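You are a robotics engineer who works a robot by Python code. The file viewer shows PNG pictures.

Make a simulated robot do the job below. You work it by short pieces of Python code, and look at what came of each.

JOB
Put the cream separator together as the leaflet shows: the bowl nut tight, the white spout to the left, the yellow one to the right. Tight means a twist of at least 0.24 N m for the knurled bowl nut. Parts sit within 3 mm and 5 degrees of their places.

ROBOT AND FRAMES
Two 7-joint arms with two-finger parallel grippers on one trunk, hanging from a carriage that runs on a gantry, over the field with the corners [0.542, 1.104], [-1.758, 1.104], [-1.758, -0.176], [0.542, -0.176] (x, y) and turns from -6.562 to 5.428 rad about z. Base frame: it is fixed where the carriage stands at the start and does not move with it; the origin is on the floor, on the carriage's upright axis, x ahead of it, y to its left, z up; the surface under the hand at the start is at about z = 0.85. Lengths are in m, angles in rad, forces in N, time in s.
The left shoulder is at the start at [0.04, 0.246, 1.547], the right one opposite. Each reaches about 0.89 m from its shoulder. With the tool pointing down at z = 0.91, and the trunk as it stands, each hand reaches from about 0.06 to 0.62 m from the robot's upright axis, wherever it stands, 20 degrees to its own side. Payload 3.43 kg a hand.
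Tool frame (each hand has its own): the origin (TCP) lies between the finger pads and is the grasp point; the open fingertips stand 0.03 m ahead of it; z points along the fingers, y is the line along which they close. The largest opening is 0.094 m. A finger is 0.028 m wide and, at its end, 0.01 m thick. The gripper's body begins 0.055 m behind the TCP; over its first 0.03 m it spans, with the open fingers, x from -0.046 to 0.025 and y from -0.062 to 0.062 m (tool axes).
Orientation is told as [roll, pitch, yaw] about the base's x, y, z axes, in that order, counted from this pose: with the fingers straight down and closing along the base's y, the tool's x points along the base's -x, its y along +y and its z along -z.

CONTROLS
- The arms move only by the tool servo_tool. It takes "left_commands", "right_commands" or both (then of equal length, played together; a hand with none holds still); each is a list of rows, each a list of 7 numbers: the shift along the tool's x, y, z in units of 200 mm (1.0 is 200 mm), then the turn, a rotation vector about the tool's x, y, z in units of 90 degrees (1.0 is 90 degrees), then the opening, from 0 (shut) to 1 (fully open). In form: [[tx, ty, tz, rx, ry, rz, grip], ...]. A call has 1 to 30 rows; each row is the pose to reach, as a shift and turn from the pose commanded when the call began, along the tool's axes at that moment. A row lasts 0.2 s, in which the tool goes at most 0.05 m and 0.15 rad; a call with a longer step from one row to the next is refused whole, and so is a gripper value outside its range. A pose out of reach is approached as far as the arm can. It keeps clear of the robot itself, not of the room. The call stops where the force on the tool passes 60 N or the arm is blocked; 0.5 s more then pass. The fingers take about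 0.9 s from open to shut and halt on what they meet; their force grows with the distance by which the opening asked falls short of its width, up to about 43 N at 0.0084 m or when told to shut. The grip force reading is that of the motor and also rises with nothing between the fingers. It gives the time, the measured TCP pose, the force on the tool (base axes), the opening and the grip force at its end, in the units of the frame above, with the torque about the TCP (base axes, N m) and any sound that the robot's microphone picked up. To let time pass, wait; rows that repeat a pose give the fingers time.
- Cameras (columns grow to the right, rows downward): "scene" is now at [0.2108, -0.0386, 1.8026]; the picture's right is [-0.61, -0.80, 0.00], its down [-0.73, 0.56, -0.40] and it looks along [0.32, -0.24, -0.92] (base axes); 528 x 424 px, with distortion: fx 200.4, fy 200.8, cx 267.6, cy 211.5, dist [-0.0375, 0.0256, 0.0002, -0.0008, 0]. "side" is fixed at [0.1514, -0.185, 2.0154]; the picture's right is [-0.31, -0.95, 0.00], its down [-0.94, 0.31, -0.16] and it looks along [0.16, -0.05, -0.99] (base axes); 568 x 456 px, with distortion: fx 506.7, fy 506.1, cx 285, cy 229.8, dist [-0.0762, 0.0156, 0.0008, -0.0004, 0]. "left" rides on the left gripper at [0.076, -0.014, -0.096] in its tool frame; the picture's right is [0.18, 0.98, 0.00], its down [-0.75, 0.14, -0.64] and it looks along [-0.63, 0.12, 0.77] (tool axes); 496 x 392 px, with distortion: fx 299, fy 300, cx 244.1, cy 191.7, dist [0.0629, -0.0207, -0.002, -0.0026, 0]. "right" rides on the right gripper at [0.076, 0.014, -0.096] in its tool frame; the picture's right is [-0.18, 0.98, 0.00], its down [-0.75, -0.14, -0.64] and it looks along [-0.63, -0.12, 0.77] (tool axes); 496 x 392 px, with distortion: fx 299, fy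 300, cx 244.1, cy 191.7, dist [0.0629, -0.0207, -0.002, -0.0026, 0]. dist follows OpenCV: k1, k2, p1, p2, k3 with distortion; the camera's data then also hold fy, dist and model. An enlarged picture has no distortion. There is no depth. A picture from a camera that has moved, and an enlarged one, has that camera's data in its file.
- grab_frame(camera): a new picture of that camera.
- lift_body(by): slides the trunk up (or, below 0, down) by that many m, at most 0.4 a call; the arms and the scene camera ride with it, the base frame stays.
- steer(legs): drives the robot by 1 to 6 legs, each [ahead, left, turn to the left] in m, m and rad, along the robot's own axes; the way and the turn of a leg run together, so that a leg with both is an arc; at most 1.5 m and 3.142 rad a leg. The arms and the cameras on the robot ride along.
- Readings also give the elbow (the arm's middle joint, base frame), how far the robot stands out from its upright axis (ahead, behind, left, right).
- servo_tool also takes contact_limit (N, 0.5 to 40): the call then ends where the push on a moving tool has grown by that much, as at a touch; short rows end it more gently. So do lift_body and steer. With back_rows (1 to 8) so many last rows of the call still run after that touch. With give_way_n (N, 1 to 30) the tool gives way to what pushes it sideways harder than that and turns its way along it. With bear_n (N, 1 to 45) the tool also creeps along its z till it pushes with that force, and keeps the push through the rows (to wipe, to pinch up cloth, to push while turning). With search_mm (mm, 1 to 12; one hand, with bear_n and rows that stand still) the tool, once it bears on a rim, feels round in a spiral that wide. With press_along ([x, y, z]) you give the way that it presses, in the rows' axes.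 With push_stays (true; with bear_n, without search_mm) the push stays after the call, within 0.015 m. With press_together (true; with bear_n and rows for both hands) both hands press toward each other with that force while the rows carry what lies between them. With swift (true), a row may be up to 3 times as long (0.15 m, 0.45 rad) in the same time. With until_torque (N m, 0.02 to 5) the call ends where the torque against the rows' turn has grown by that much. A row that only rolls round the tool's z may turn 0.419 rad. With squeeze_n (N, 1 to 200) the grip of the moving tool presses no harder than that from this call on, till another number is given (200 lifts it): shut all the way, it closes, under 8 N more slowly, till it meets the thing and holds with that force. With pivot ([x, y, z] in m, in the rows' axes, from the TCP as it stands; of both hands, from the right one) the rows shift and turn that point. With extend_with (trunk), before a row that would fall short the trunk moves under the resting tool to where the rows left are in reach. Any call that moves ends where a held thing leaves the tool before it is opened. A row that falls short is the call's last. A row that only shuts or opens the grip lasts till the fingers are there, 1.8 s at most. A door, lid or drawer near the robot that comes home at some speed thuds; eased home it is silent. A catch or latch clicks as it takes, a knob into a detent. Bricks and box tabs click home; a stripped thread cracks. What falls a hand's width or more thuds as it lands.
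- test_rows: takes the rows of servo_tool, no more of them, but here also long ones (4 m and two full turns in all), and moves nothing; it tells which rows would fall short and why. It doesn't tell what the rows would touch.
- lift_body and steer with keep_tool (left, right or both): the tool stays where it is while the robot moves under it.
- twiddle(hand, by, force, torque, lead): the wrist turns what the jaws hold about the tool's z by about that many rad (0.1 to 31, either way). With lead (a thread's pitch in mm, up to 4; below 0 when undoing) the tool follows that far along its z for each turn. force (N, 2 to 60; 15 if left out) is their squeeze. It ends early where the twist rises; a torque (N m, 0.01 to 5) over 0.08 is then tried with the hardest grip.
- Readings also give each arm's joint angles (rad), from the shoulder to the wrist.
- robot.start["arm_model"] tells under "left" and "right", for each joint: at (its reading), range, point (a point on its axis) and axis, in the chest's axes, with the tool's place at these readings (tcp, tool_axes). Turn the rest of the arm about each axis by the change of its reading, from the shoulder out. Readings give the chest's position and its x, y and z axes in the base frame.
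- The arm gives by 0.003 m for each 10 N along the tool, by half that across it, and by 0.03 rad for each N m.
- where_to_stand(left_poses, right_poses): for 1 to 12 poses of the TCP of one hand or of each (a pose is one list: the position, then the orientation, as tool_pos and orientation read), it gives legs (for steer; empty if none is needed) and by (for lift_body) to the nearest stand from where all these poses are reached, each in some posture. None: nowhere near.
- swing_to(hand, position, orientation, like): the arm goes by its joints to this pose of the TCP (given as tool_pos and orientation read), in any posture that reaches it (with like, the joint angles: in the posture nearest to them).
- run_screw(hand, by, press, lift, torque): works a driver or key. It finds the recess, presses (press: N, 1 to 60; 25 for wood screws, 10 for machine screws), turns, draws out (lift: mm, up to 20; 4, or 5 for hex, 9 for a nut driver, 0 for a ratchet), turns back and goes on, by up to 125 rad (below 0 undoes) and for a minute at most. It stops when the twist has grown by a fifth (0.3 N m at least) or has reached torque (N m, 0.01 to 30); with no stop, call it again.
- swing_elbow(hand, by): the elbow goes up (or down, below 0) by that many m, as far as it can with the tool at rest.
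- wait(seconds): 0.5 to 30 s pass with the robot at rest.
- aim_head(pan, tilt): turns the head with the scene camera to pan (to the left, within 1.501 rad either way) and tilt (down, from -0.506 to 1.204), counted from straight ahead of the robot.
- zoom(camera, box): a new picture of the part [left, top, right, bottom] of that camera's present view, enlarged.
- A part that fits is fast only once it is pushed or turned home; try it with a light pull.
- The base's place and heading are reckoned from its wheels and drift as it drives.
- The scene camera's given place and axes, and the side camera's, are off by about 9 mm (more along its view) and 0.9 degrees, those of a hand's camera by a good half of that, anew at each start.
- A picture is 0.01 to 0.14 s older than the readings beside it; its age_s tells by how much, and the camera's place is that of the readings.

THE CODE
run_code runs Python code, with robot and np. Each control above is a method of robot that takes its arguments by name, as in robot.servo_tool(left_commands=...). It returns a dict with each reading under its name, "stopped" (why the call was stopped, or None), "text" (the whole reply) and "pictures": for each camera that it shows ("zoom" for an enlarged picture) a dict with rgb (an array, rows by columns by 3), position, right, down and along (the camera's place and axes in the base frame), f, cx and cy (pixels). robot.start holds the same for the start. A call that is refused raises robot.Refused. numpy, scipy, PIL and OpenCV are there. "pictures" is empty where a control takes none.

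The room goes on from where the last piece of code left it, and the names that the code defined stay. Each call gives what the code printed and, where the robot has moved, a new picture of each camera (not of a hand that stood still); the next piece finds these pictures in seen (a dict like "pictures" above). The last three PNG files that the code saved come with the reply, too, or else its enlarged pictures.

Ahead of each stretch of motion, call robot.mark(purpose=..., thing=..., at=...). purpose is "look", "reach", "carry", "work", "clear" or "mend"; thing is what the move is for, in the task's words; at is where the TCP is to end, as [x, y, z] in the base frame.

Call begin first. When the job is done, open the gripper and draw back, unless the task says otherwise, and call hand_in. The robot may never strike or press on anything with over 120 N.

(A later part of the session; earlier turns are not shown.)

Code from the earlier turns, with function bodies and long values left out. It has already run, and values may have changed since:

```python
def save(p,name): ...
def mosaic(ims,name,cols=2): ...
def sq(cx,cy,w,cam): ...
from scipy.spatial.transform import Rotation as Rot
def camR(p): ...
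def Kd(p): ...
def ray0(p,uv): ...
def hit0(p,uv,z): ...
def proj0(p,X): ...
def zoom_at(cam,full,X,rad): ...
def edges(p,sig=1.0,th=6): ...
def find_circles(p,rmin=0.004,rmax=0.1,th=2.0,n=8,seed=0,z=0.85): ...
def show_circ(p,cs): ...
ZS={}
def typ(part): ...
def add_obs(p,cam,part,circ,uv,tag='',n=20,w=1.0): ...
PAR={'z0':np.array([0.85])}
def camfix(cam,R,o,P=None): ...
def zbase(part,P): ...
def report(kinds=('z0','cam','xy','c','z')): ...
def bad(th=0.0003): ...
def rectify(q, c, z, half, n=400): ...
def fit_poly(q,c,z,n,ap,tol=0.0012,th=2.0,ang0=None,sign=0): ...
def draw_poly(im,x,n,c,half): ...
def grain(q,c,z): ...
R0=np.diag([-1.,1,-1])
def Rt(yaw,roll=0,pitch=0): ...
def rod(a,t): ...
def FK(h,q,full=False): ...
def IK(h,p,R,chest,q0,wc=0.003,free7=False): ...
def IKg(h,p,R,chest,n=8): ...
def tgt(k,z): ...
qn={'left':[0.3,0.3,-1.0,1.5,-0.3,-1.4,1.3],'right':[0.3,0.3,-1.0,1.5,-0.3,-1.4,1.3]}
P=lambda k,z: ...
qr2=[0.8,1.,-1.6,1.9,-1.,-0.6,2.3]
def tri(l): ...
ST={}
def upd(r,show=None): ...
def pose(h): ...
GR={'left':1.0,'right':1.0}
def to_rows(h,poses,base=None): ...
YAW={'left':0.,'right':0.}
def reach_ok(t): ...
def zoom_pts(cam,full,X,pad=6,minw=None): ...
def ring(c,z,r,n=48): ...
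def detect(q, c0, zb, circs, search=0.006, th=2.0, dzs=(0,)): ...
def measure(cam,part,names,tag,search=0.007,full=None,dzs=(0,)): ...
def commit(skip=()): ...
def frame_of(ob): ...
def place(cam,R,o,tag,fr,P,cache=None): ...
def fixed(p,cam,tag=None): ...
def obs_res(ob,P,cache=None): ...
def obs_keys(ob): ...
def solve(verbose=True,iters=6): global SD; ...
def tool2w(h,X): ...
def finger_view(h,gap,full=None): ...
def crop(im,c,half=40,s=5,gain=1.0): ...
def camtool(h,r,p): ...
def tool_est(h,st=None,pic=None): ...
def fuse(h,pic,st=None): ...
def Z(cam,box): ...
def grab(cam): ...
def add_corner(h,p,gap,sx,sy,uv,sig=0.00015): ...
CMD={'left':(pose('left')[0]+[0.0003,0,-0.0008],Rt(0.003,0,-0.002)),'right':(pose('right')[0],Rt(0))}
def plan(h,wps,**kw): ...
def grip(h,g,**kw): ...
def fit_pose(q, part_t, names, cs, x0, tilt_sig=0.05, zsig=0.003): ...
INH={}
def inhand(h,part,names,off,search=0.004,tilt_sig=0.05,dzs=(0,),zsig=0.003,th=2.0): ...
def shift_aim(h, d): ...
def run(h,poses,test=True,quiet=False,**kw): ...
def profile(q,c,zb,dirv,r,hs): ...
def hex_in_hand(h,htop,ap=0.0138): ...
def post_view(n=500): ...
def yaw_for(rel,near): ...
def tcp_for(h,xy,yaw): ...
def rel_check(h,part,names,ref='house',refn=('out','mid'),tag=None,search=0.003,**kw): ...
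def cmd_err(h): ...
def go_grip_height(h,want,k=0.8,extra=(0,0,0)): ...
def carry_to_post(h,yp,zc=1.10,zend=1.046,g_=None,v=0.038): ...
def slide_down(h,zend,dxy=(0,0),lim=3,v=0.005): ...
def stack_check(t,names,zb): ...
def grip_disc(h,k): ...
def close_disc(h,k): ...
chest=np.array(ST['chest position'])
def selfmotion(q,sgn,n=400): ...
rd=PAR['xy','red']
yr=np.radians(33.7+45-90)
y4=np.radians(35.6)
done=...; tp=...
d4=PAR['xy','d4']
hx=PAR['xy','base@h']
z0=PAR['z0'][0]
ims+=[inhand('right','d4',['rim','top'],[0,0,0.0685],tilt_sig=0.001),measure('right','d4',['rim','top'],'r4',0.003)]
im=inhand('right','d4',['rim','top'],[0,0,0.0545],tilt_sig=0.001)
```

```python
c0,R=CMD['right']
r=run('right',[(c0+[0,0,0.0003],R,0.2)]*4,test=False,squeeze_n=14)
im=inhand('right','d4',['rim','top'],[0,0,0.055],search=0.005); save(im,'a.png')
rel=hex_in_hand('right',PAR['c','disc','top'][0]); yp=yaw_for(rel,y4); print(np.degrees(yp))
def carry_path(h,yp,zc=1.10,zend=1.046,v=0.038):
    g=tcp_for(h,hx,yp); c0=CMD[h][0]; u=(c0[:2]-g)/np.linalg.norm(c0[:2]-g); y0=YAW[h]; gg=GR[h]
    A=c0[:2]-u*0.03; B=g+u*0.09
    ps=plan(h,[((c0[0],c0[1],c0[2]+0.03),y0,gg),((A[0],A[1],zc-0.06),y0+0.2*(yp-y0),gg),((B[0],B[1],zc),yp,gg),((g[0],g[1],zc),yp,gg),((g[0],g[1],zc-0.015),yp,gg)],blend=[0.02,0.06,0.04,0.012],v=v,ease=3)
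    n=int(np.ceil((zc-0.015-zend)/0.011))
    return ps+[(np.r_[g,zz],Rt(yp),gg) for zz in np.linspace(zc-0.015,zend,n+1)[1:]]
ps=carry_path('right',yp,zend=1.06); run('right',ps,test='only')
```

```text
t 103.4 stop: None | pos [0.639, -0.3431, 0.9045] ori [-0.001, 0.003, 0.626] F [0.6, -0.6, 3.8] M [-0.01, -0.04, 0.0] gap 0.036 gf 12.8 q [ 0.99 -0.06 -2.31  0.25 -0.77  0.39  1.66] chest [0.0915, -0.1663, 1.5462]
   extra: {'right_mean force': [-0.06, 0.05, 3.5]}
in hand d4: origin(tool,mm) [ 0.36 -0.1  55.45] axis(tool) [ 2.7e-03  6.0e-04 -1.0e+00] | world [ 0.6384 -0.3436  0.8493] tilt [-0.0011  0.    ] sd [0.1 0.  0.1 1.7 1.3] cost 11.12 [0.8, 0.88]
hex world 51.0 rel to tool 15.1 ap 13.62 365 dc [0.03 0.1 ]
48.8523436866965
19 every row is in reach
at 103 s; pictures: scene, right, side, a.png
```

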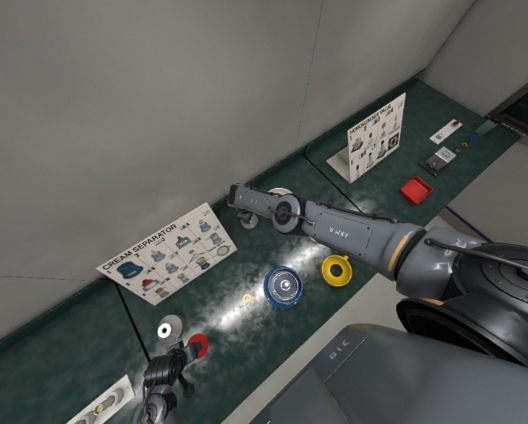

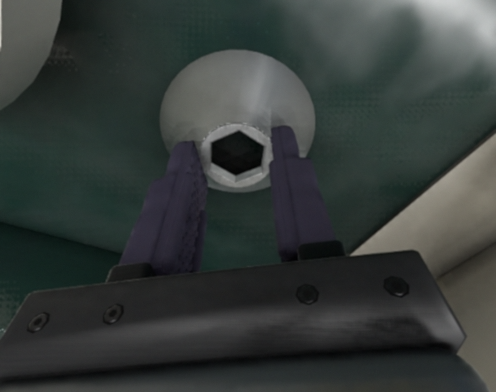

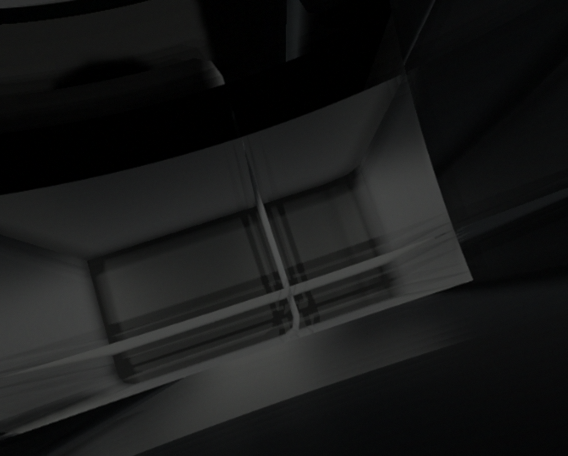

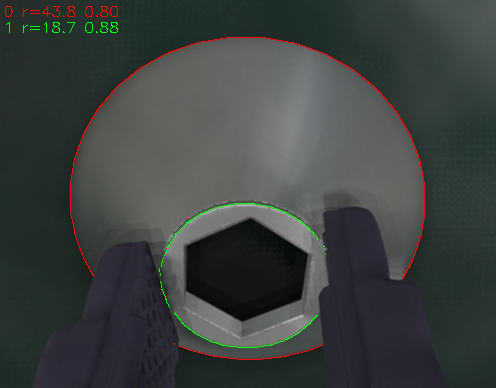

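```python
robot.mark(purpose='carry',thing='fourth disc',at=[float(hx[0]),float(hx[1]),1.025])
r=run('right',carry_path('right',yp,zend=1.056,v=0.035)); cmd_err('right')
e=rel_check('right','d4',['rim','top'],tag='r5'); rel=hex_in_hand('right',PAR['c','disc','top'][0])
```

```text
t 107.8 stop: None | pos [0.2914, -0.2799, 1.0566] ori [0.003, -0.001, 0.851] F [0.0, 0.7, -0.4] M [0.02, 0.0, 0.01] gap 0.036 gf 12.9 q [ 1.2   0.41 -2.12  2.18 -1.17 -0.67  2.45] chest [0.0921, -0.167, 1.5457]
   measured - aim (mm) [1.2 0.6 0.6]
in hand d4: origin(tool,mm) [ 0.29 -0.09 55.83] axis(tool) [ 0.0016  0.0016 -1.    ] | world [ 0.291  -0.2805  1.0009] tilt [0.003  0.0001] sd [0.1 0.  0.1 1.7 1.7] cost 30.15 [0.82, 0.95]
  right house out: d=[-0.04  0.02] dr=0.09 cov=0.67 n=831
  right house mid: d=[-0.05 -0.  ] dr=0.08 cov=0.67 n=815
  ref seen at [ 0.2899 -0.2809  0.8498] | ref - part (mm) [-1.07 -0.38] | map - part [-0.98 -0.31]
hex world 3.4 rel to tool 14.6 ap 13.89 402 dc [ 0.05 -0.2 ]
at 108 s; pictures: scene, right, side, a.png
```

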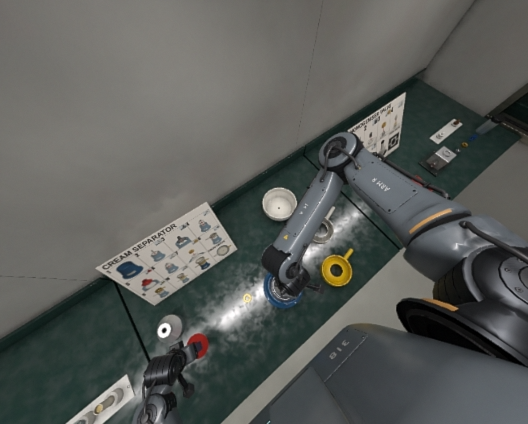

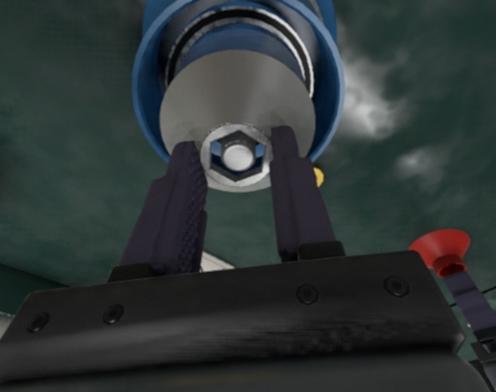

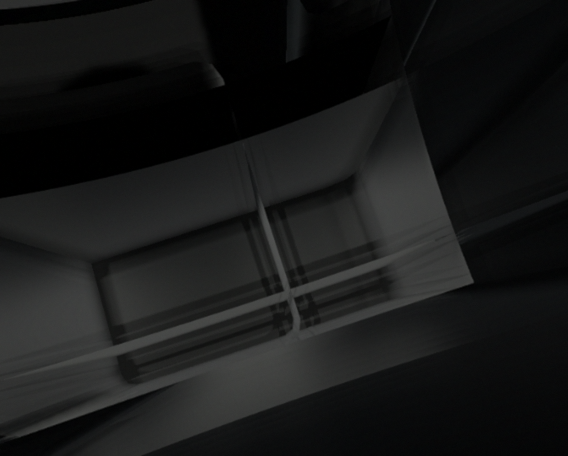

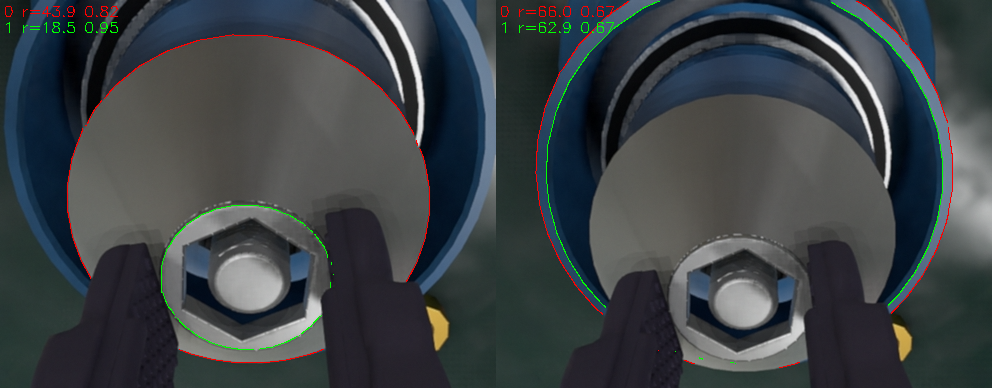

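```python
commit()
robot.mark(purpose='work',thing='fourth disc down the hex post',at=[float(hx[0]),float(hx[1]),1.025])
r=slide_down('right',1.018,(-0.0007,-0.0001))
e=rel_check('right','d4',['rim','top'],tag='r6'); commit()
```

```text
t 110.0 stop: stopped in row 8 (right hand): the force on the tool changed by as much as was asked; the commanded pose now lies on the row's line, as far along as the tool got | pos [0.2899, -0.2811, 1.0243] ori [0.003, -0.003, 0.851] F [0.1, -0.1, 1.1] M [0.0, -0.02, 0.01] gap 0.036 gf 12.4 q [ 1.13  0.42 -2.14  2.09 -1.08 -0.71  2.33] chest [0.0922, -0.1671, 1.5457]
   measured - aim (mm) [ 0.4 -0.5  0. ]
in hand d4: origin(tool,mm) [ 0.54 -0.14 55.52] axis(tool) [-0.0022  0.0014 -1.    ] | world [ 0.2896 -0.2815  0.9688] tilt [0.0008 0.0026] sd [0.1 0.  0.1 1.7 1.8] cost 19.89 [0.77, 0.77]
  right house out: d=[0.4  0.01] dr=0.04 cov=0.77 n=1005
  right house mid: d=[ 0.39 -0.01] dr=0.04 cov=0.83 n=1040
  ref seen at [ 0.2904 -0.2809  0.8496] | ref - part (mm) [0.75 0.56] | map - part [0.39 0.63]
at 110 s; pictures: scene, right, side, a.png
```

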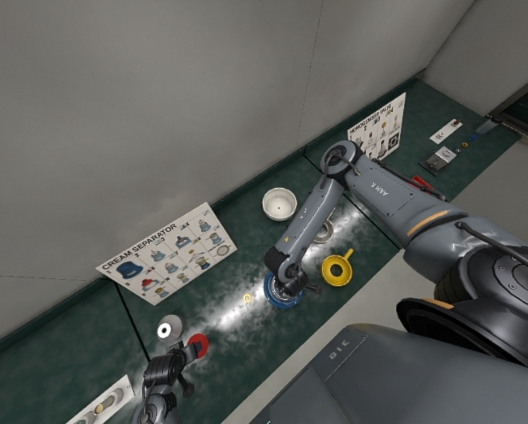

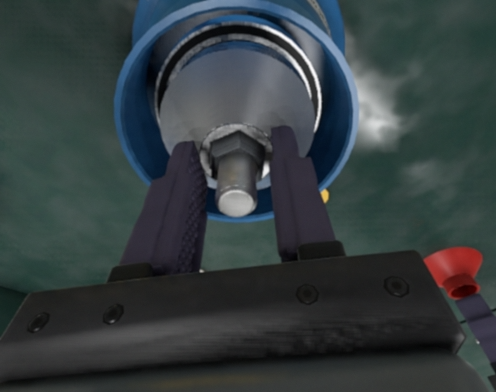

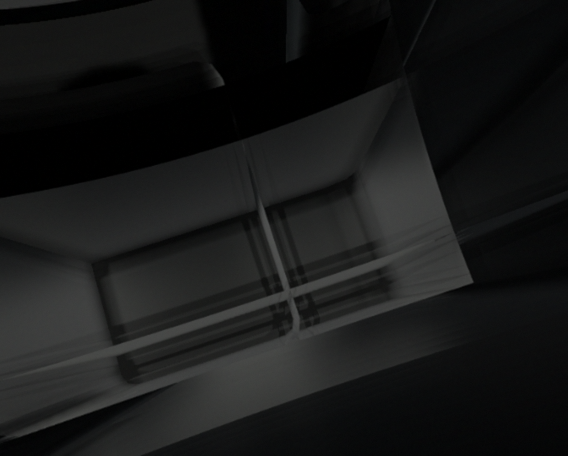

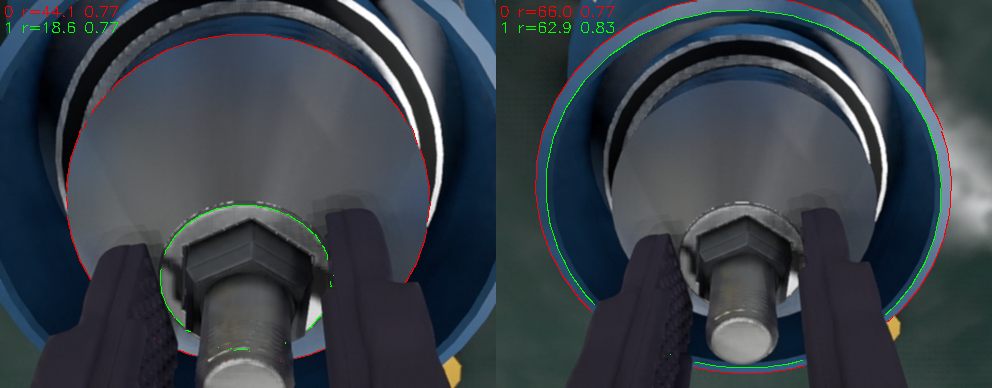

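```python
robot.mark(purpose='clear',thing='fourth disc',at=[0.290,-0.281,1.075])
grip('right',0.55,squeeze_n=200,quiet=True)
wh=PAR['xy','white']; phi=np.radians(107); gw=wh+0.063*np.array([np.cos(phi),np.sin(phi)]); yw=phi-np.pi/2
robot.mark(purpose='reach',thing='white spout',at=[float(gw[0]),float(gw[1]),0.901])
c0=CMD['right'][0]
r=run('right',plan('right',[((c0[0],c0[1],1.09),yp,0.55),((gw[0]-0.02,gw[1]+0.06,1.05),yw,0.3),((gw[0],gw[1],1.0),yw,0.17),((gw[0],gw[1],0.975),yw,0.17)],blend=[0.03,0.04,0.02],ease=3)); cmd_err('right')
ims=[stack_check('d4',['rim','top'],0.9688),post_view()]
im=inhand('left','red',['rim','top','topi'],[0,0,0.0955],tilt_sig=0.001); I=INH['left']
p=zoom_pts('left',grab('left'),ring(I['x'],I['x'][2]+0.026,0.016)); q=fixed(p,'left'); 
q['rgb']=np.clip(np.dstack([p['rgb'][...,0]]*3).astype(float)*3,0,255).astype(np.uint8)
xx,cnt=fit_poly(q,I['x'][:2],I['x'][2]+0.0262,6,0.0138,th=2.5); print(np.degrees(xx[3])%60,xx[2],cnt,(xx[:2]-I['x'][:2])*1000)
ims.append(draw_poly(rectify(q,I['x'][:2],I['x'][2]+0.0262,0.025,500),xx,6,I['x'][:2],0.025))
q=fixed(ZS['side','red'],'side'); xx2,cnt=fit_poly(q,PAR['xy','red'],z0+0.0262,6,0.0138,tol=0.0006); print(np.degrees(xx2[3])%60,xx2[2],cnt)
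ims.append(draw_poly(rectify(q,PAR['xy','red'],z0+0.0262,0.025,500),xx2,6,PAR['xy','red'],0.025))
mosaic(ims,'a.png')
```

```text
extra: {'right_mean force': [0.07, 0.04, 0.32]}
t 113.3 stop: None | pos [0.3638, -0.52, 0.9734] ori [0.0, 0.003, 0.295] F [0.1, 0.2, 0.9] M [0.02, 0.02, 0.01] gap 0.0165 gf 0.0 q [ 1.11  1.1  -2.14  1.86 -0.65 -0.44  1.89] chest [0.0933, -0.1673, 1.5473]
   measured - aim (mm) [ 0.2  0.8 -1.6]
  scene d4@h rim: d=[-0.63 -0.56] dr=0.06 cov=0.93 n=378
  scene d4@h top: d=[-0.56 -0.51] dr=0.16 cov=1.00 n=214
  scene house out: d=[0.03 0.11] dr=0.04 cov=1.00 n=714
post 3.3 12.77 93 [0.48 0.52]
in hand red: origin(tool,mm) [ 0.52 -0.23 95.79] axis(tool) [-0.0016  0.001  -1.    ] | world [0.3239 0.1341 0.8494] tilt [-0.0013 -0.0002] sd [0.  0.  0.1 0.8 0.7] cost 9.39 [0.93, 0.98, 1.0]
33.08531566826248 0.013632843188715282 505 [0.74274195 0.20344643]
33.36342610162126 0.013951862004555067 181
at 113 s; pictures: scene, right, side, a.png
```

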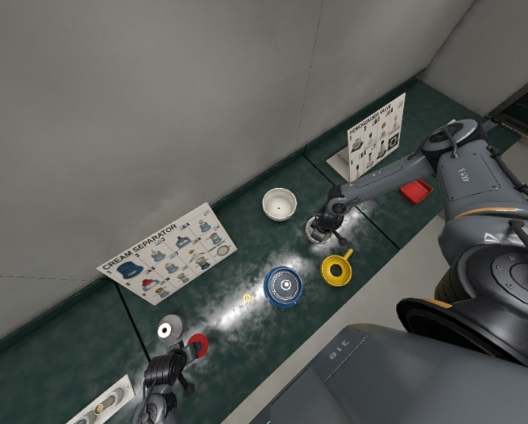

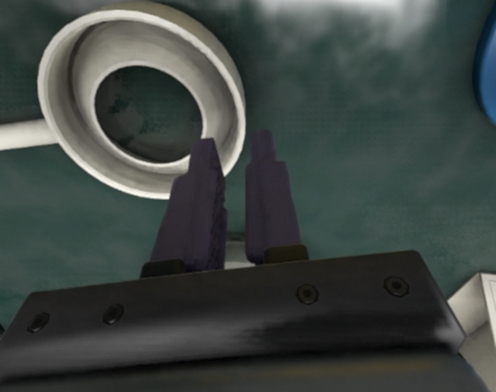

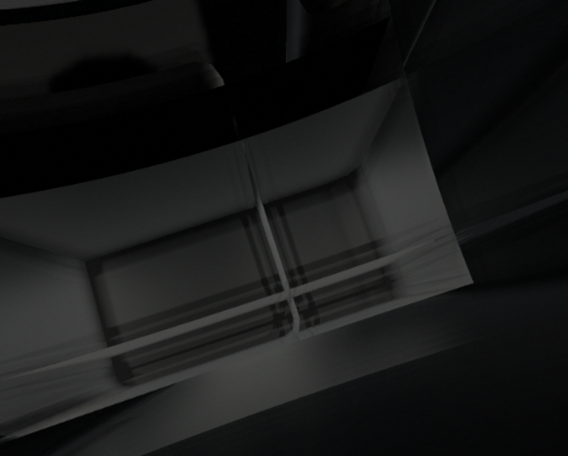

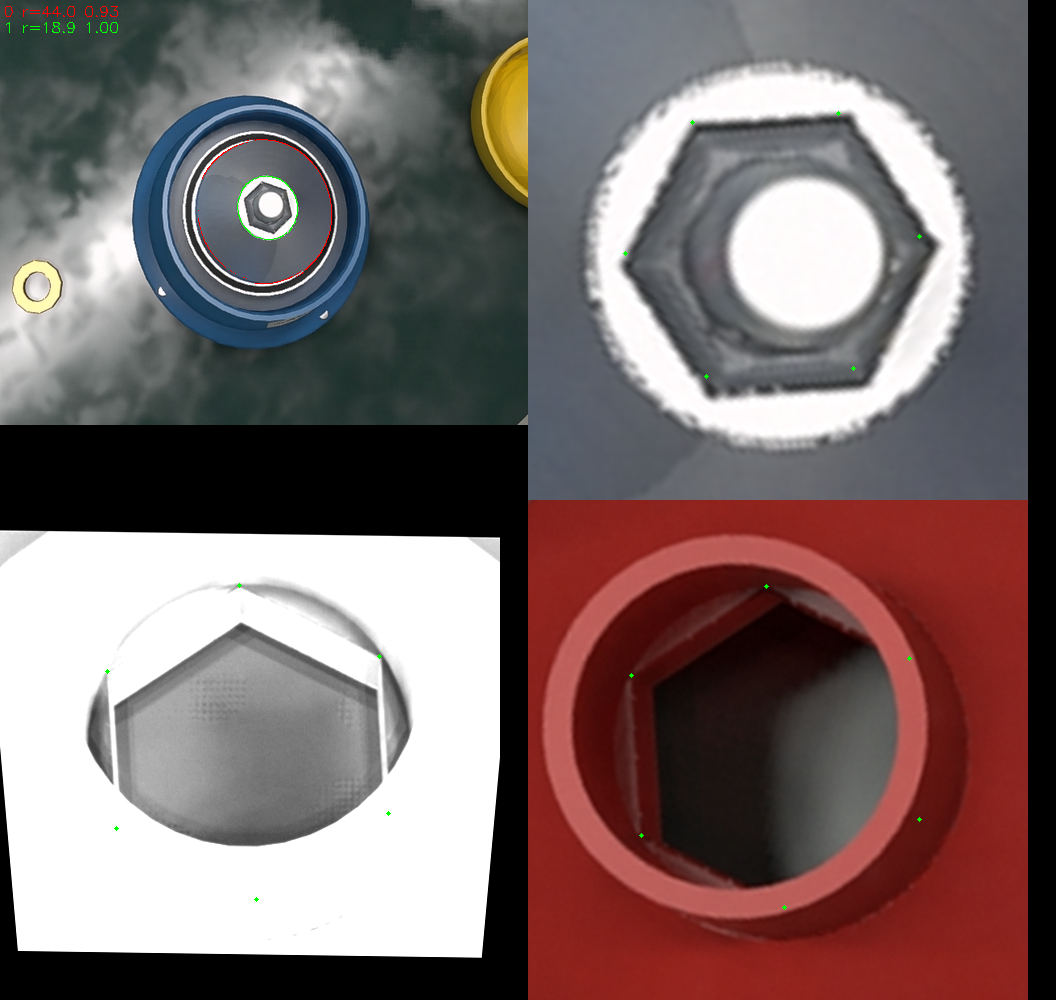

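```python
POST=3.6
robot.mark(purpose='reach',thing='red disc',at=[float(rd[0]),float(rd[1]),0.908])
I=INH['left']; d=I['tool'][1]@(I['o']-np.array([0,0,0.058])); c0,R=CMD['left']
r=run('left',plan('left',[(c0+d,yr,0.55)],v=0.02,ease=1),quiet=True)
grip('left',0.2,squeeze_n=20)
def red_hex():
    I=INH['left']; p=zoom_pts('left',grab('left'),ring(I['x'],I['x'][2]+0.026,0.016)); q=fixed(p,'left')
    q['rgb']=np.clip(np.dstack([p['rgb'][...,0]]*3).astype(float)*2,0,255).astype(np.uint8)
    xx,cnt=fit_poly(q,I['x'][:2],I['x'][2]+0.0262,6,0.0138,th=2.0); yaw=Rot.from_matrix(I['tool'][1]@R0.T).as_euler('xyz')[2]
    print('hex',np.degrees(xx[3])%60,'rel',np.degrees(xx[3]-yaw)%60,xx[2],cnt); return np.degrees(xx[3]-yaw)%60,draw_poly(rectify(q,I['x'][:2],I['x'][2]+0.0262,0.025,400),xx,6,I['x'][:2],0.025)
im=inhand('left','red',['rim','top','topi'],[0,0,0.058]); rel,im2=red_hex(); mosaic([im,im2],'b.png')
assert abs(rel-44.5)<4 and abs(INH['left']['o'][2]-0.058)<0.003
yp=yaw_for(rel,np.radians(-20)); print(np.degrees(yp))
robot.mark(purpose='carry',thing='red disc',at=[float(hx[0]),float(hx[1]),1.033])
r=run('left',carry_path('left',yp,zc=1.103,zend=1.05,v=0.04)); cmd_err('left')
e=rel_check('left','red',['rim','top','topi'],tag='l19')
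```

```text
t 115.9 stop: None | pos [0.3243, 0.1348, 0.9078] ori [0.0, -0.002, -0.195] F [-0.2, 0.1, 0.1] M [0.04, 0.02, -0.02] gap 0.0363 gf 16.7 q [-0.49  0.16  0.13  1.74 -0.6  -1.2   0.33] chest [0.0933, -0.1673, 1.5473]
   extra: {'left_mean force': [0.03, 0.0, 0.09]}
in hand red: origin(tool,mm) [-0.27 -0.23 58.28] axis(tool) [-9.e-04  9.e-04 -1.e+00] | world [0.3249 0.1343 0.8496] tilt [-0.0014 -0.0006] sd [0.1 0.  0.1 1.1 1.4] cost 10.54 [0.65, 0.7, 0.93]
hex 33.57817782698806 rel 44.79964549605882 0.013688479691494398 601
-41.19964549605882
t 121.4 stop: None | pos [0.2913, -0.2805, 1.049] ori [0.0, 0.0, -0.717] F [-0.4, 0.0, -0.3] M [0.0, -0.03, 0.0] gap 0.0358 gf 16.6 q [-0.03 -0.02 -1.09  1.74 -0.18 -1.75  0.55] chest [0.0919, -0.1672, 1.5453]
   measured - aim (mm) [ 1.3  0.  -1. ]
in hand red: origin(tool,mm) [-0.41 -0.22 58.46] axis(tool) [-0.0026  0.0021 -1.    ] | world [ 0.2912 -0.281   0.9905] tilt [0.0009 0.0041] sd [0.1 0.  0.1 1.2 1.3] cost 15.55 [0.65, 0.82, 0.88]
  left house out: d=[ 0.22 -0.06] dr=0.07 cov=0.63 n=797
  left house mid: d=[ 0.21 -0.05] dr=0.06 cov=0.65 n=792
  ref seen at [ 0.2901 -0.2809  0.8497] | ref - part (mm) [-1.07  0.17] | map - part [-1.21  0.19]
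at 121 s; pictures: scene, left, side, b.png, a.png
```

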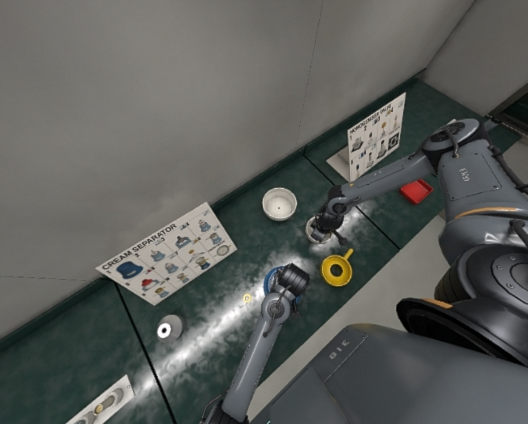

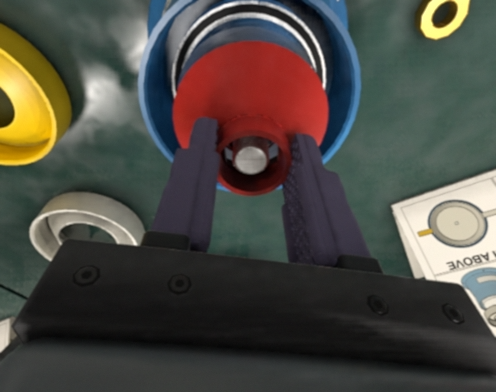

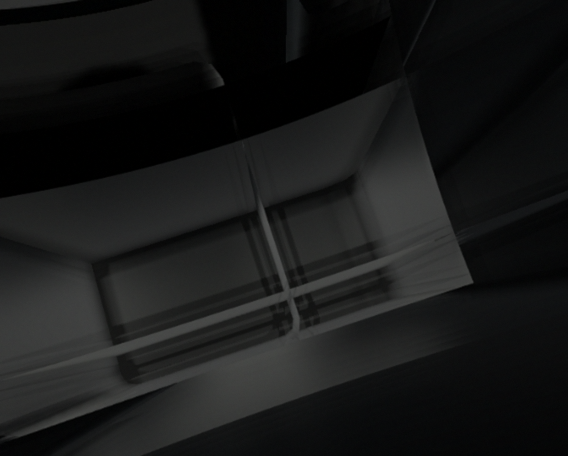

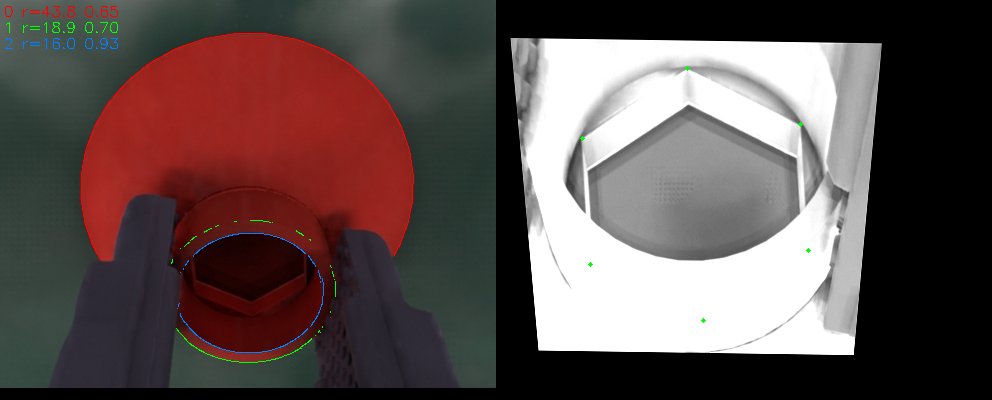

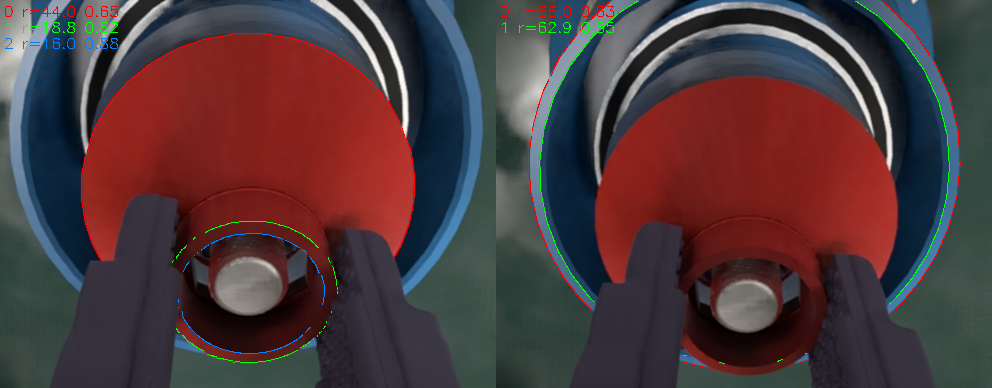

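```python
commit()
robot.mark(purpose='work',thing='red disc down the hex post',at=[float(hx[0]),float(hx[1]),1.033])
r=slide_down('left',1.026,(-0.0007,0.0),v=0.004,lim=4)
e=rel_check('left','red',['rim','top','topi'],tag='l20'); commit()
for k in PAR:
    if k[0]=='c' and k[1] in('red','hood','base','dist','nut'): print(k,(PAR[k]*1000).round(1))
```

```text
t 123.3 stop: stopped in row 7 (left hand): the force on the tool changed by as much as was asked; the commanded pose now lies on the row's line, as far along as the tool got | pos [0.2906, -0.2811, 1.0327] ori [0.0, 0.0, -0.717] F [0.1, -0.6, 1.2] M [-0.05, 0.05, 0.03] gap 0.0358 gf 16.4 q [-0.02 -0.01 -1.1   1.7  -0.18 -1.7   0.56] chest [0.0918, -0.1671, 1.5453]
   measured - aim (mm) [ 1.3 -0.6  0. ]
in hand red: origin(tool,mm) [-0.4  -0.22 58.16] axis(tool) [ 3.0e-04  1.4e-03 -1.0e+00] | world [ 0.2908 -0.2815  0.9747] tilt [-0.0006  0.0013] sd [0.1 0.  0.1 1.1 1.3] cost 9.89 [0.67, 0.78, 0.72]
  left house out: d=[-0.47 -0.15] dr=0.11 cov=0.72 n=918
  left house mid: d=[-0.47 -0.13] dr=0.09 cov=0.73 n=921
  ref seen at [ 0.2894 -0.2809  0.8498] | ref - part (mm) [-1.39  0.63] | map - part [-0.78  0.71]
('c', 'base', 'bi') [16.8 46.2]
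('c', 'base', 'out') [16.8 52. ]
('c', 'base', 'bo') [16.9 50.3]
('c', 'base', 'top') [99.5  7.2]
('c', 'base', 'foot') [17.4  9.1]
('c', 'hood', 'top') [76.6 24. ]
('c', 'hood', 'sh') [33.5 50. ]
('c', 'hood', 'hole') [76.6  9.7]
('c', 'hood', 'bot') [ 0.9 49.9]
('c', 'hood', 'neck') [58.5 23.8]
('c', 'red', 'rim') [ 1.  43.9]
('c', 'red', 'top') [41.1 18.9]
('c', 'red', 'topi') [41.1 16.1]
('c', 'red', 'neck') [26.5 19.1]
('c', 'dist', 'rim') [ 2.6 42.9]
('c', 'dist', 'hole') [60.7  9.7]
('c', 'dist', 'flat') [26.9 19. ]
('c', 'nut', 'top') [13.3 17.3]
('c', 'nut', 'hole') [12.4 10. ]
at 123 s; pictures: scene, left, side, a.png
```

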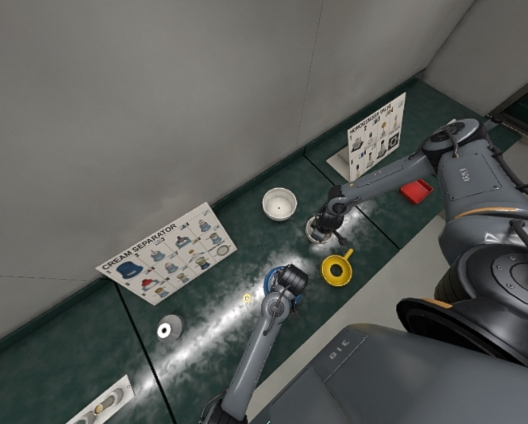

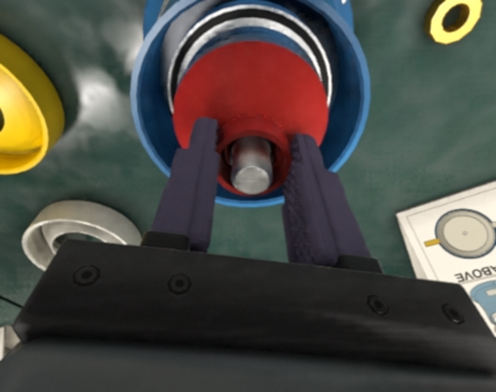

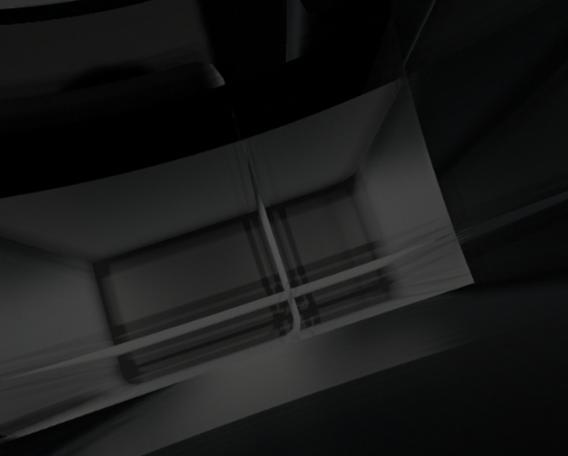

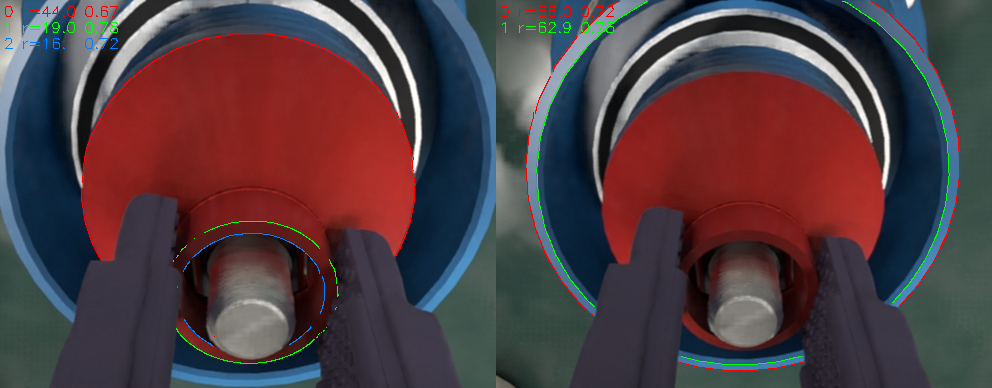

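```python
c0,R=CMD['left']
robot.mark(purpose='clear',thing='red disc',at=[0.290,-0.280,1.075])
r=run('left',[(c0+[-0.0010,0.0006,0],R,0.2),(c0+[-0.0010,0.0006,0],R,0.6)],test=False,quiet=True,squeeze_n=200)
hd=PAR['xy','hood']; yh=np.radians(-20)
robot.mark(purpose='reach',thing='bowl hood',at=[float(hd[0]),float(hd[1]),0.94])
c0=CMD['left'][0]
r=run('left',plan('left',[((c0[0],c0[1],1.09),yp,0.7),((hd[0]-0.03,hd[1]-0.09,1.04),yh,0.72),((hd[0],hd[1],1.0),yh,0.72),((hd[0],hd[1],0.975),yh,0.72)],blend=[0.03,0.05,0.02],ease=3)); cmd_err('left')
ims=[stack_check('red',['rim','top','topi'],0.9747),inhand('left','hood',['top','hole','sh'],[0,0,0.1255],tilt_sig=0.001),measure('left','hood',['top','hole','sh'],'l21',0.003)]
commit(); mosaic(ims,'a.png',3)
```

```text
t 128.0 stop: None | pos [0.4438, 0.1826, 0.9758] ori [-0.002, 0.003, -0.349] F [-0.7, 0.0, 0.5] M [-0.02, -0.01, 0.01] gap 0.0673 gf 0.1 q [-0.18 -0.06  0.33  1.73 -0.11 -1.55 -0.58] chest [0.0919, -0.1671, 1.5453]
   measured - aim (mm) [ 0.7 -0.4  0.8]
  scene red@h rim: d=[0.77 0.45] dr=0.33 cov=1.00 n=470
  scene red@h top: d=[ 0.74 -0.02] dr=0.08 cov=1.00 n=221
  scene red@h topi: d=[ 0.64 -0.13] dr=-0.05 cov=1.00 n=185
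  scene house out: d=[-0.01  0.01] dr=0.03 cov=1.00 n=723
in hand hood: origin(tool,mm) [ -0.14   1.28 126.45] axis(tool) [ 2.6e-03  1.0e-04 -1.0e+00] | world [0.4435 0.1834 0.8495] tilt [-0.0009  0.0016] sd [0.1 0.  0.1 0.8 0.9] cost 11.02 [1.0, 0.93, 0.87]
  left hood top: d=[0.48 0.51] dr=-0.05 cov=1.00 n=611
  left hood hole: d=[0.49 0.5 ] dr=-0.02 cov=0.95 n=226
  left hood sh: d=[0.42 0.45] dr=-0.02 cov=0.87 n=923
at 128 s; pictures: scene, left, side, a.png
```

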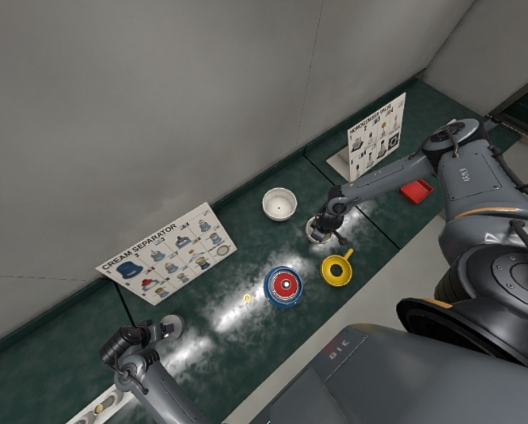

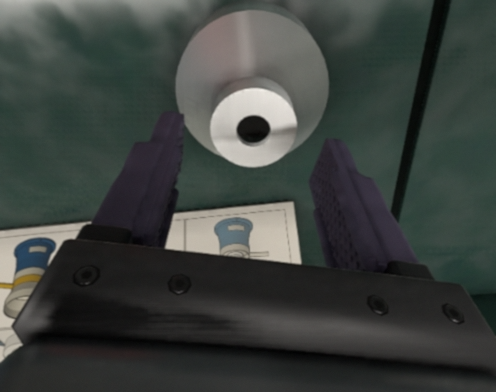

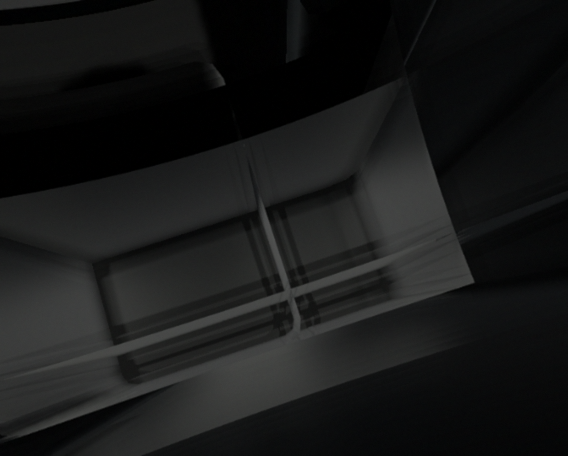

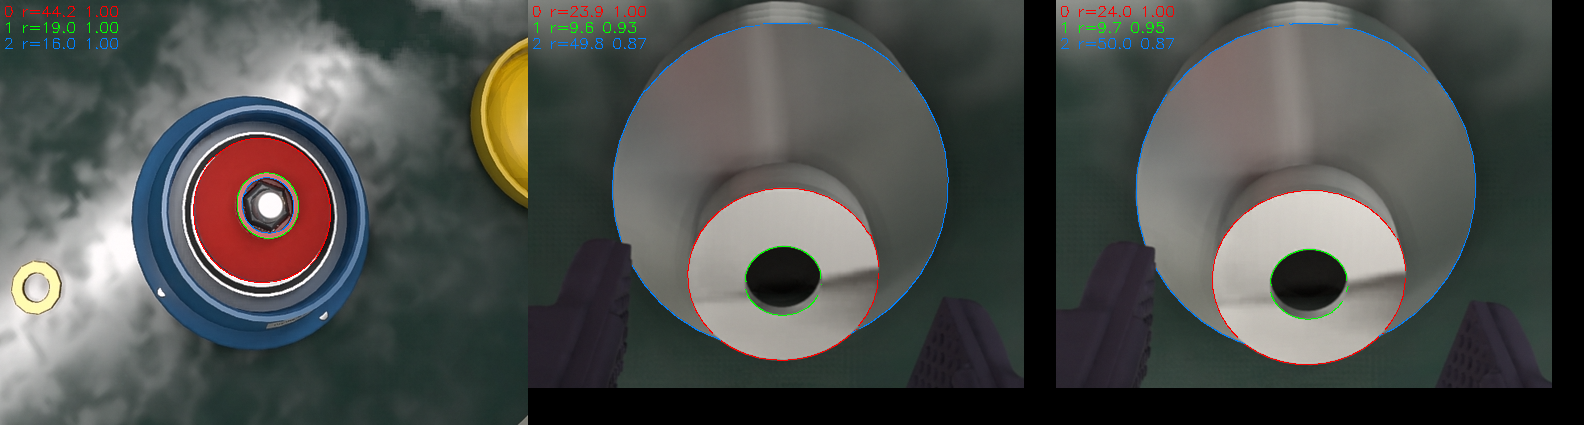

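```python
I=INH['left']; d=I['tool'][1]@(I['o']-np.array([0,0,0.0905])); c0,R=CMD['left']
r=run('left',plan('left',[(c0+d,yh,0.68)],v=0.02,ease=1),quiet=True)
grip('left',0.25,squeeze_n=30)
im=inhand('left','hood',['top','hole','sh'],[0,0,0.0905]); save(im,'a.png')
ps=carry_path('left',yh,zc=1.132,zend=1.08,v=0.042); run('left',ps,test='only')
```

```text
t 131.1 stop: None | pos [0.4426, 0.1836, 0.9398] ori [-0.001, -0.003, -0.35] F [0.0, -0.1, -0.1] M [0.05, -0.01, -0.01] gap 0.0469 gf 25.9 q [-0.16 -0.04  0.34  1.61 -0.11 -1.44 -0.58] chest [0.0919, -0.1671, 1.5453]
   extra: {'left_mean force': [0.2, 0.05, 0.06]}
in hand hood: origin(tool,mm) [2.900e-01 1.000e-02 9.042e+01] axis(tool) [-0.0052 -0.0019 -1.    ] | world [0.4429 0.1832 0.8491] tilt [0.0014 0.0021] sd [0.1 0.1 0.1 1.  1.2] cost 10.93 [0.9, 0.97, 0.62]
22 left hand would fall short: row 12, 13, 14, 15, 16, 17, 18, 19, 20, 21, 22 (row 12: joint 5, 7 at its end (1 is at the shoulder); short by 0.017 m and 0.0 rad; another posture of the arm reaches the last pose; with extend_with the robot looks for a place from which the rows are in reach)
at 131 s; pictures: scene, left, side, a.png
```

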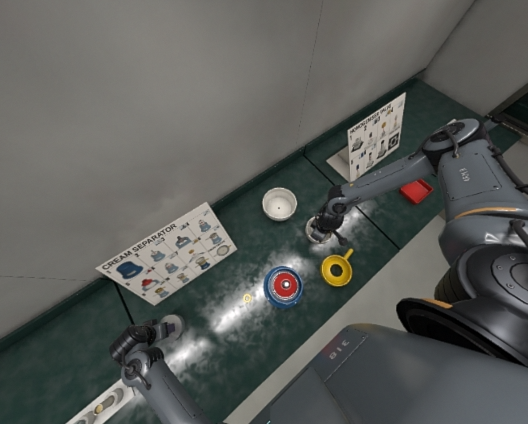

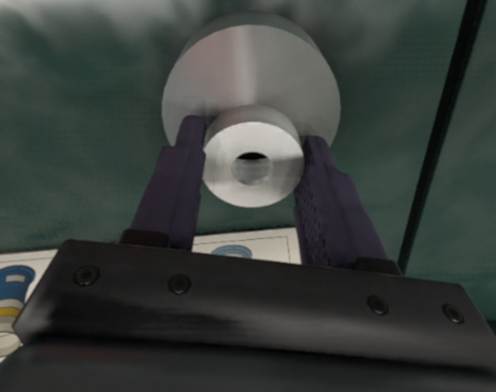

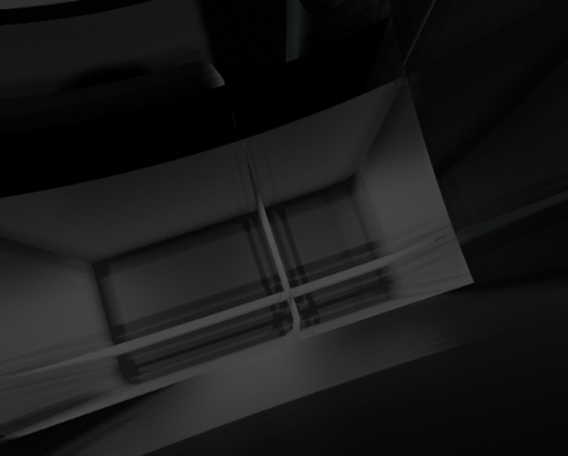

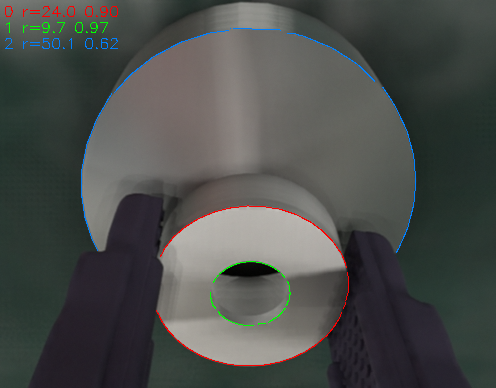

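```python
def hood_path(yp,zA=1.0,dA=0.27,zc=1.13,zend=1.08,off=(0,0),v=0.04):
    h='left'; g=tcp_for(h,hx,yp); c0=CMD[h][0]; u=(c0[:2]-g)/np.linalg.norm(c0[:2]-g); y0=YAW[h]; gg=GR[h]
    A=g+u*dA+off; B=g+u*0.11+np.array(off)*0.4
    ps=plan(h,[((c0[0],c0[1],c0[2]+0.035),y0,gg),((A[0],A[1],zA),y0+0.5*(yp-y0),gg),((B[0],B[1],zc),yp,gg),((g[0],g[1],zc),yp,gg),((g[0],g[1],zc-0.015),yp,gg)],blend=[0.02,0.06,0.03,0.01],v=v,ease=3)
    n=int(np.ceil((zc-0.015-zend)/0.012))
    return ps+[(np.r_[g,zz],Rt(yp),gg) for zz in np.linspace(zc-0.015,zend,n+1)[1:]]
for kw in (dict(),dict(zA=0.99,dA=0.22),dict(off=(-0.05,0)),dict(off=(0.04,0)),dict(zA=1.03)):
    print(kw); run('left',hood_path(yh,**kw),test='only')
```

```text
{}
21 every row is in reach
{'zA': 0.99, 'dA': 0.22}
21 every row is in reach
{'off': (-0.05, 0)}
21 every row is in reach
{'off': (0.04, 0)}
21 every row is in reach
{'zA': 1.03}
21 every row is in reach
at 131 s; pictures: scene, side
```

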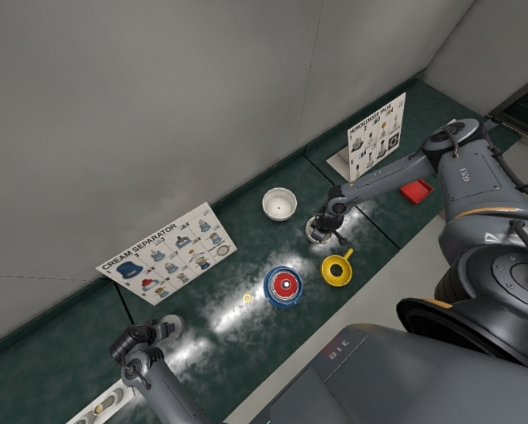

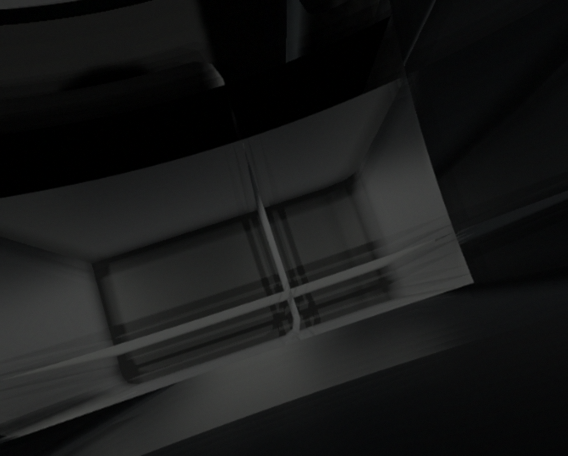

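```python
robot.mark(purpose='carry',thing='bowl hood',at=[float(hx[0]),float(hx[1]),1.034])
r=run('left',hood_path(yh,zend=1.075)); cmd_err('left')
e=rel_check('left','hood',['top','hole','sh'],tag='l22')
```

```text
t 136.0 stop: None | pos [0.2907, -0.2813, 1.0748] ori [0.002, -0.004, -0.349] F [0.0, 0.6, -1.1] M [0.0, 0.02, 0.03] gap 0.0469 gf 25.5 q [ 0.02 -0.   -1.18  1.8   0.07 -1.82  0.77] chest [0.0919, -0.1671, 1.5453]
   measured - aim (mm) [ 0.3 -0.3 -0.2]
in hand hood: origin(tool,mm) [3.200e-01 3.000e-02 9.052e+01] axis(tool) [-0.0069 -0.002  -1.    ] | world [ 0.291  -0.2814  0.9845] tilt [0.0034 0.0021] sd [0.1 0.1 0.1 1.  1.2] cost 10.85 [0.9, 0.95, 0.63]
  left house out: d=[ 0.14 -0.6 ] dr=0.10 cov=0.42 n=573
  left house mid: d=[ 0.19 -0.59] dr=0.09 cov=0.38 n=529
  ref seen at [ 0.2901 -0.2814  0.8498] | ref - part (mm) [-0.91 -0.04] | map - part [-0.97  0.55]
at 136 s; pictures: scene, left, side, a.png
```

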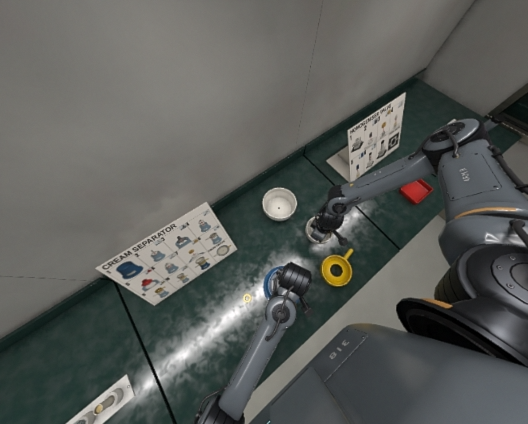

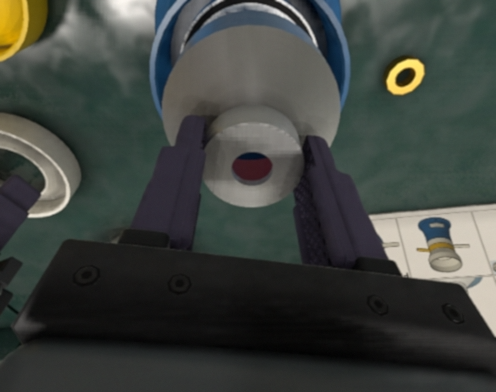

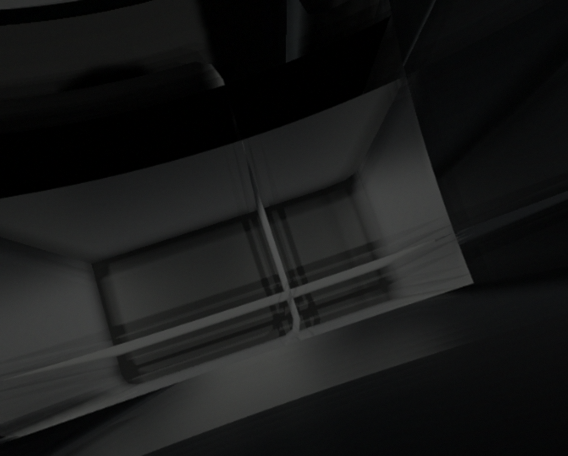

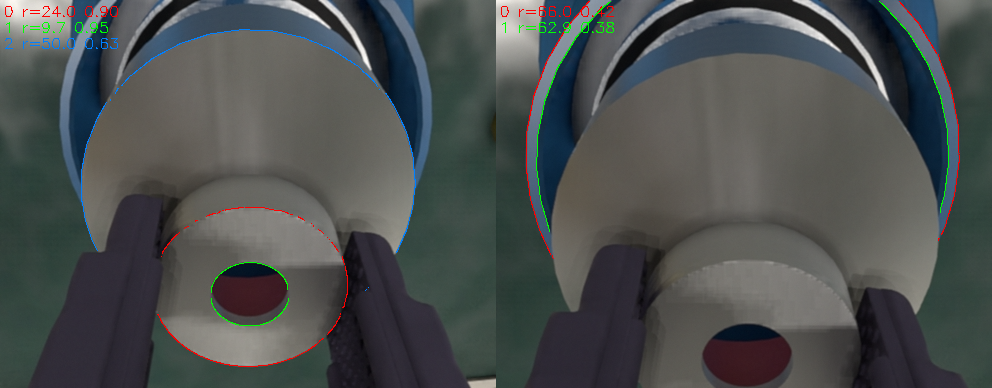

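```python
commit()
robot.mark(purpose='work',thing='bowl hood down over the discs',at=[float(hx[0]),float(hx[1]),1.034])
r=slide_down('left',1.027,(-0.0008,0.0002),v=0.0045,lim=5)
e=rel_check('left','hood',['top','hole','sh'],tag='l23'); commit()
```

```text
t 138.7 stop: stopped in row 11 (left hand): the force on the tool changed by as much as was asked; the commanded pose now lies on the row's line, as far along as the tool got | pos [0.2912, -0.2801, 1.0337] ori [0.0, -0.004, -0.349] F [-0.1, -0.7, 0.8] M [-0.07, 0.01, -0.05] gap 0.0469 gf 25.9 q [ 0.01  0.01 -1.18  1.71  0.07 -1.7   0.76] chest [0.0919, -0.1671, 1.5452]
   measured - aim (mm) [1.6 0.7 0. ]
in hand hood: origin(tool,mm) [ 2.600e-01 -2.000e-02  9.043e+01] axis(tool) [-5.2e-03 -7.0e-04 -1.0e+00] | world [ 0.2912 -0.2802  0.9436] tilt [0.0018 0.0022] sd [0.1 0.1 0.1 1.1 1.3] cost 34.57 [0.9, 0.48, 0.73]
  left house out: d=[-0.    0.44] dr=-0.29 cov=0.65 n=823
  left house mid: d=[0.01 0.45] dr=-0.29 cov=0.62 n=788
  ref seen at [ 0.2903 -0.2804  0.8488] | ref - part (mm) [-0.89 -0.16] | map - part [-1.19 -0.59]
at 139 s; pictures: scene, left, side, a.png
```

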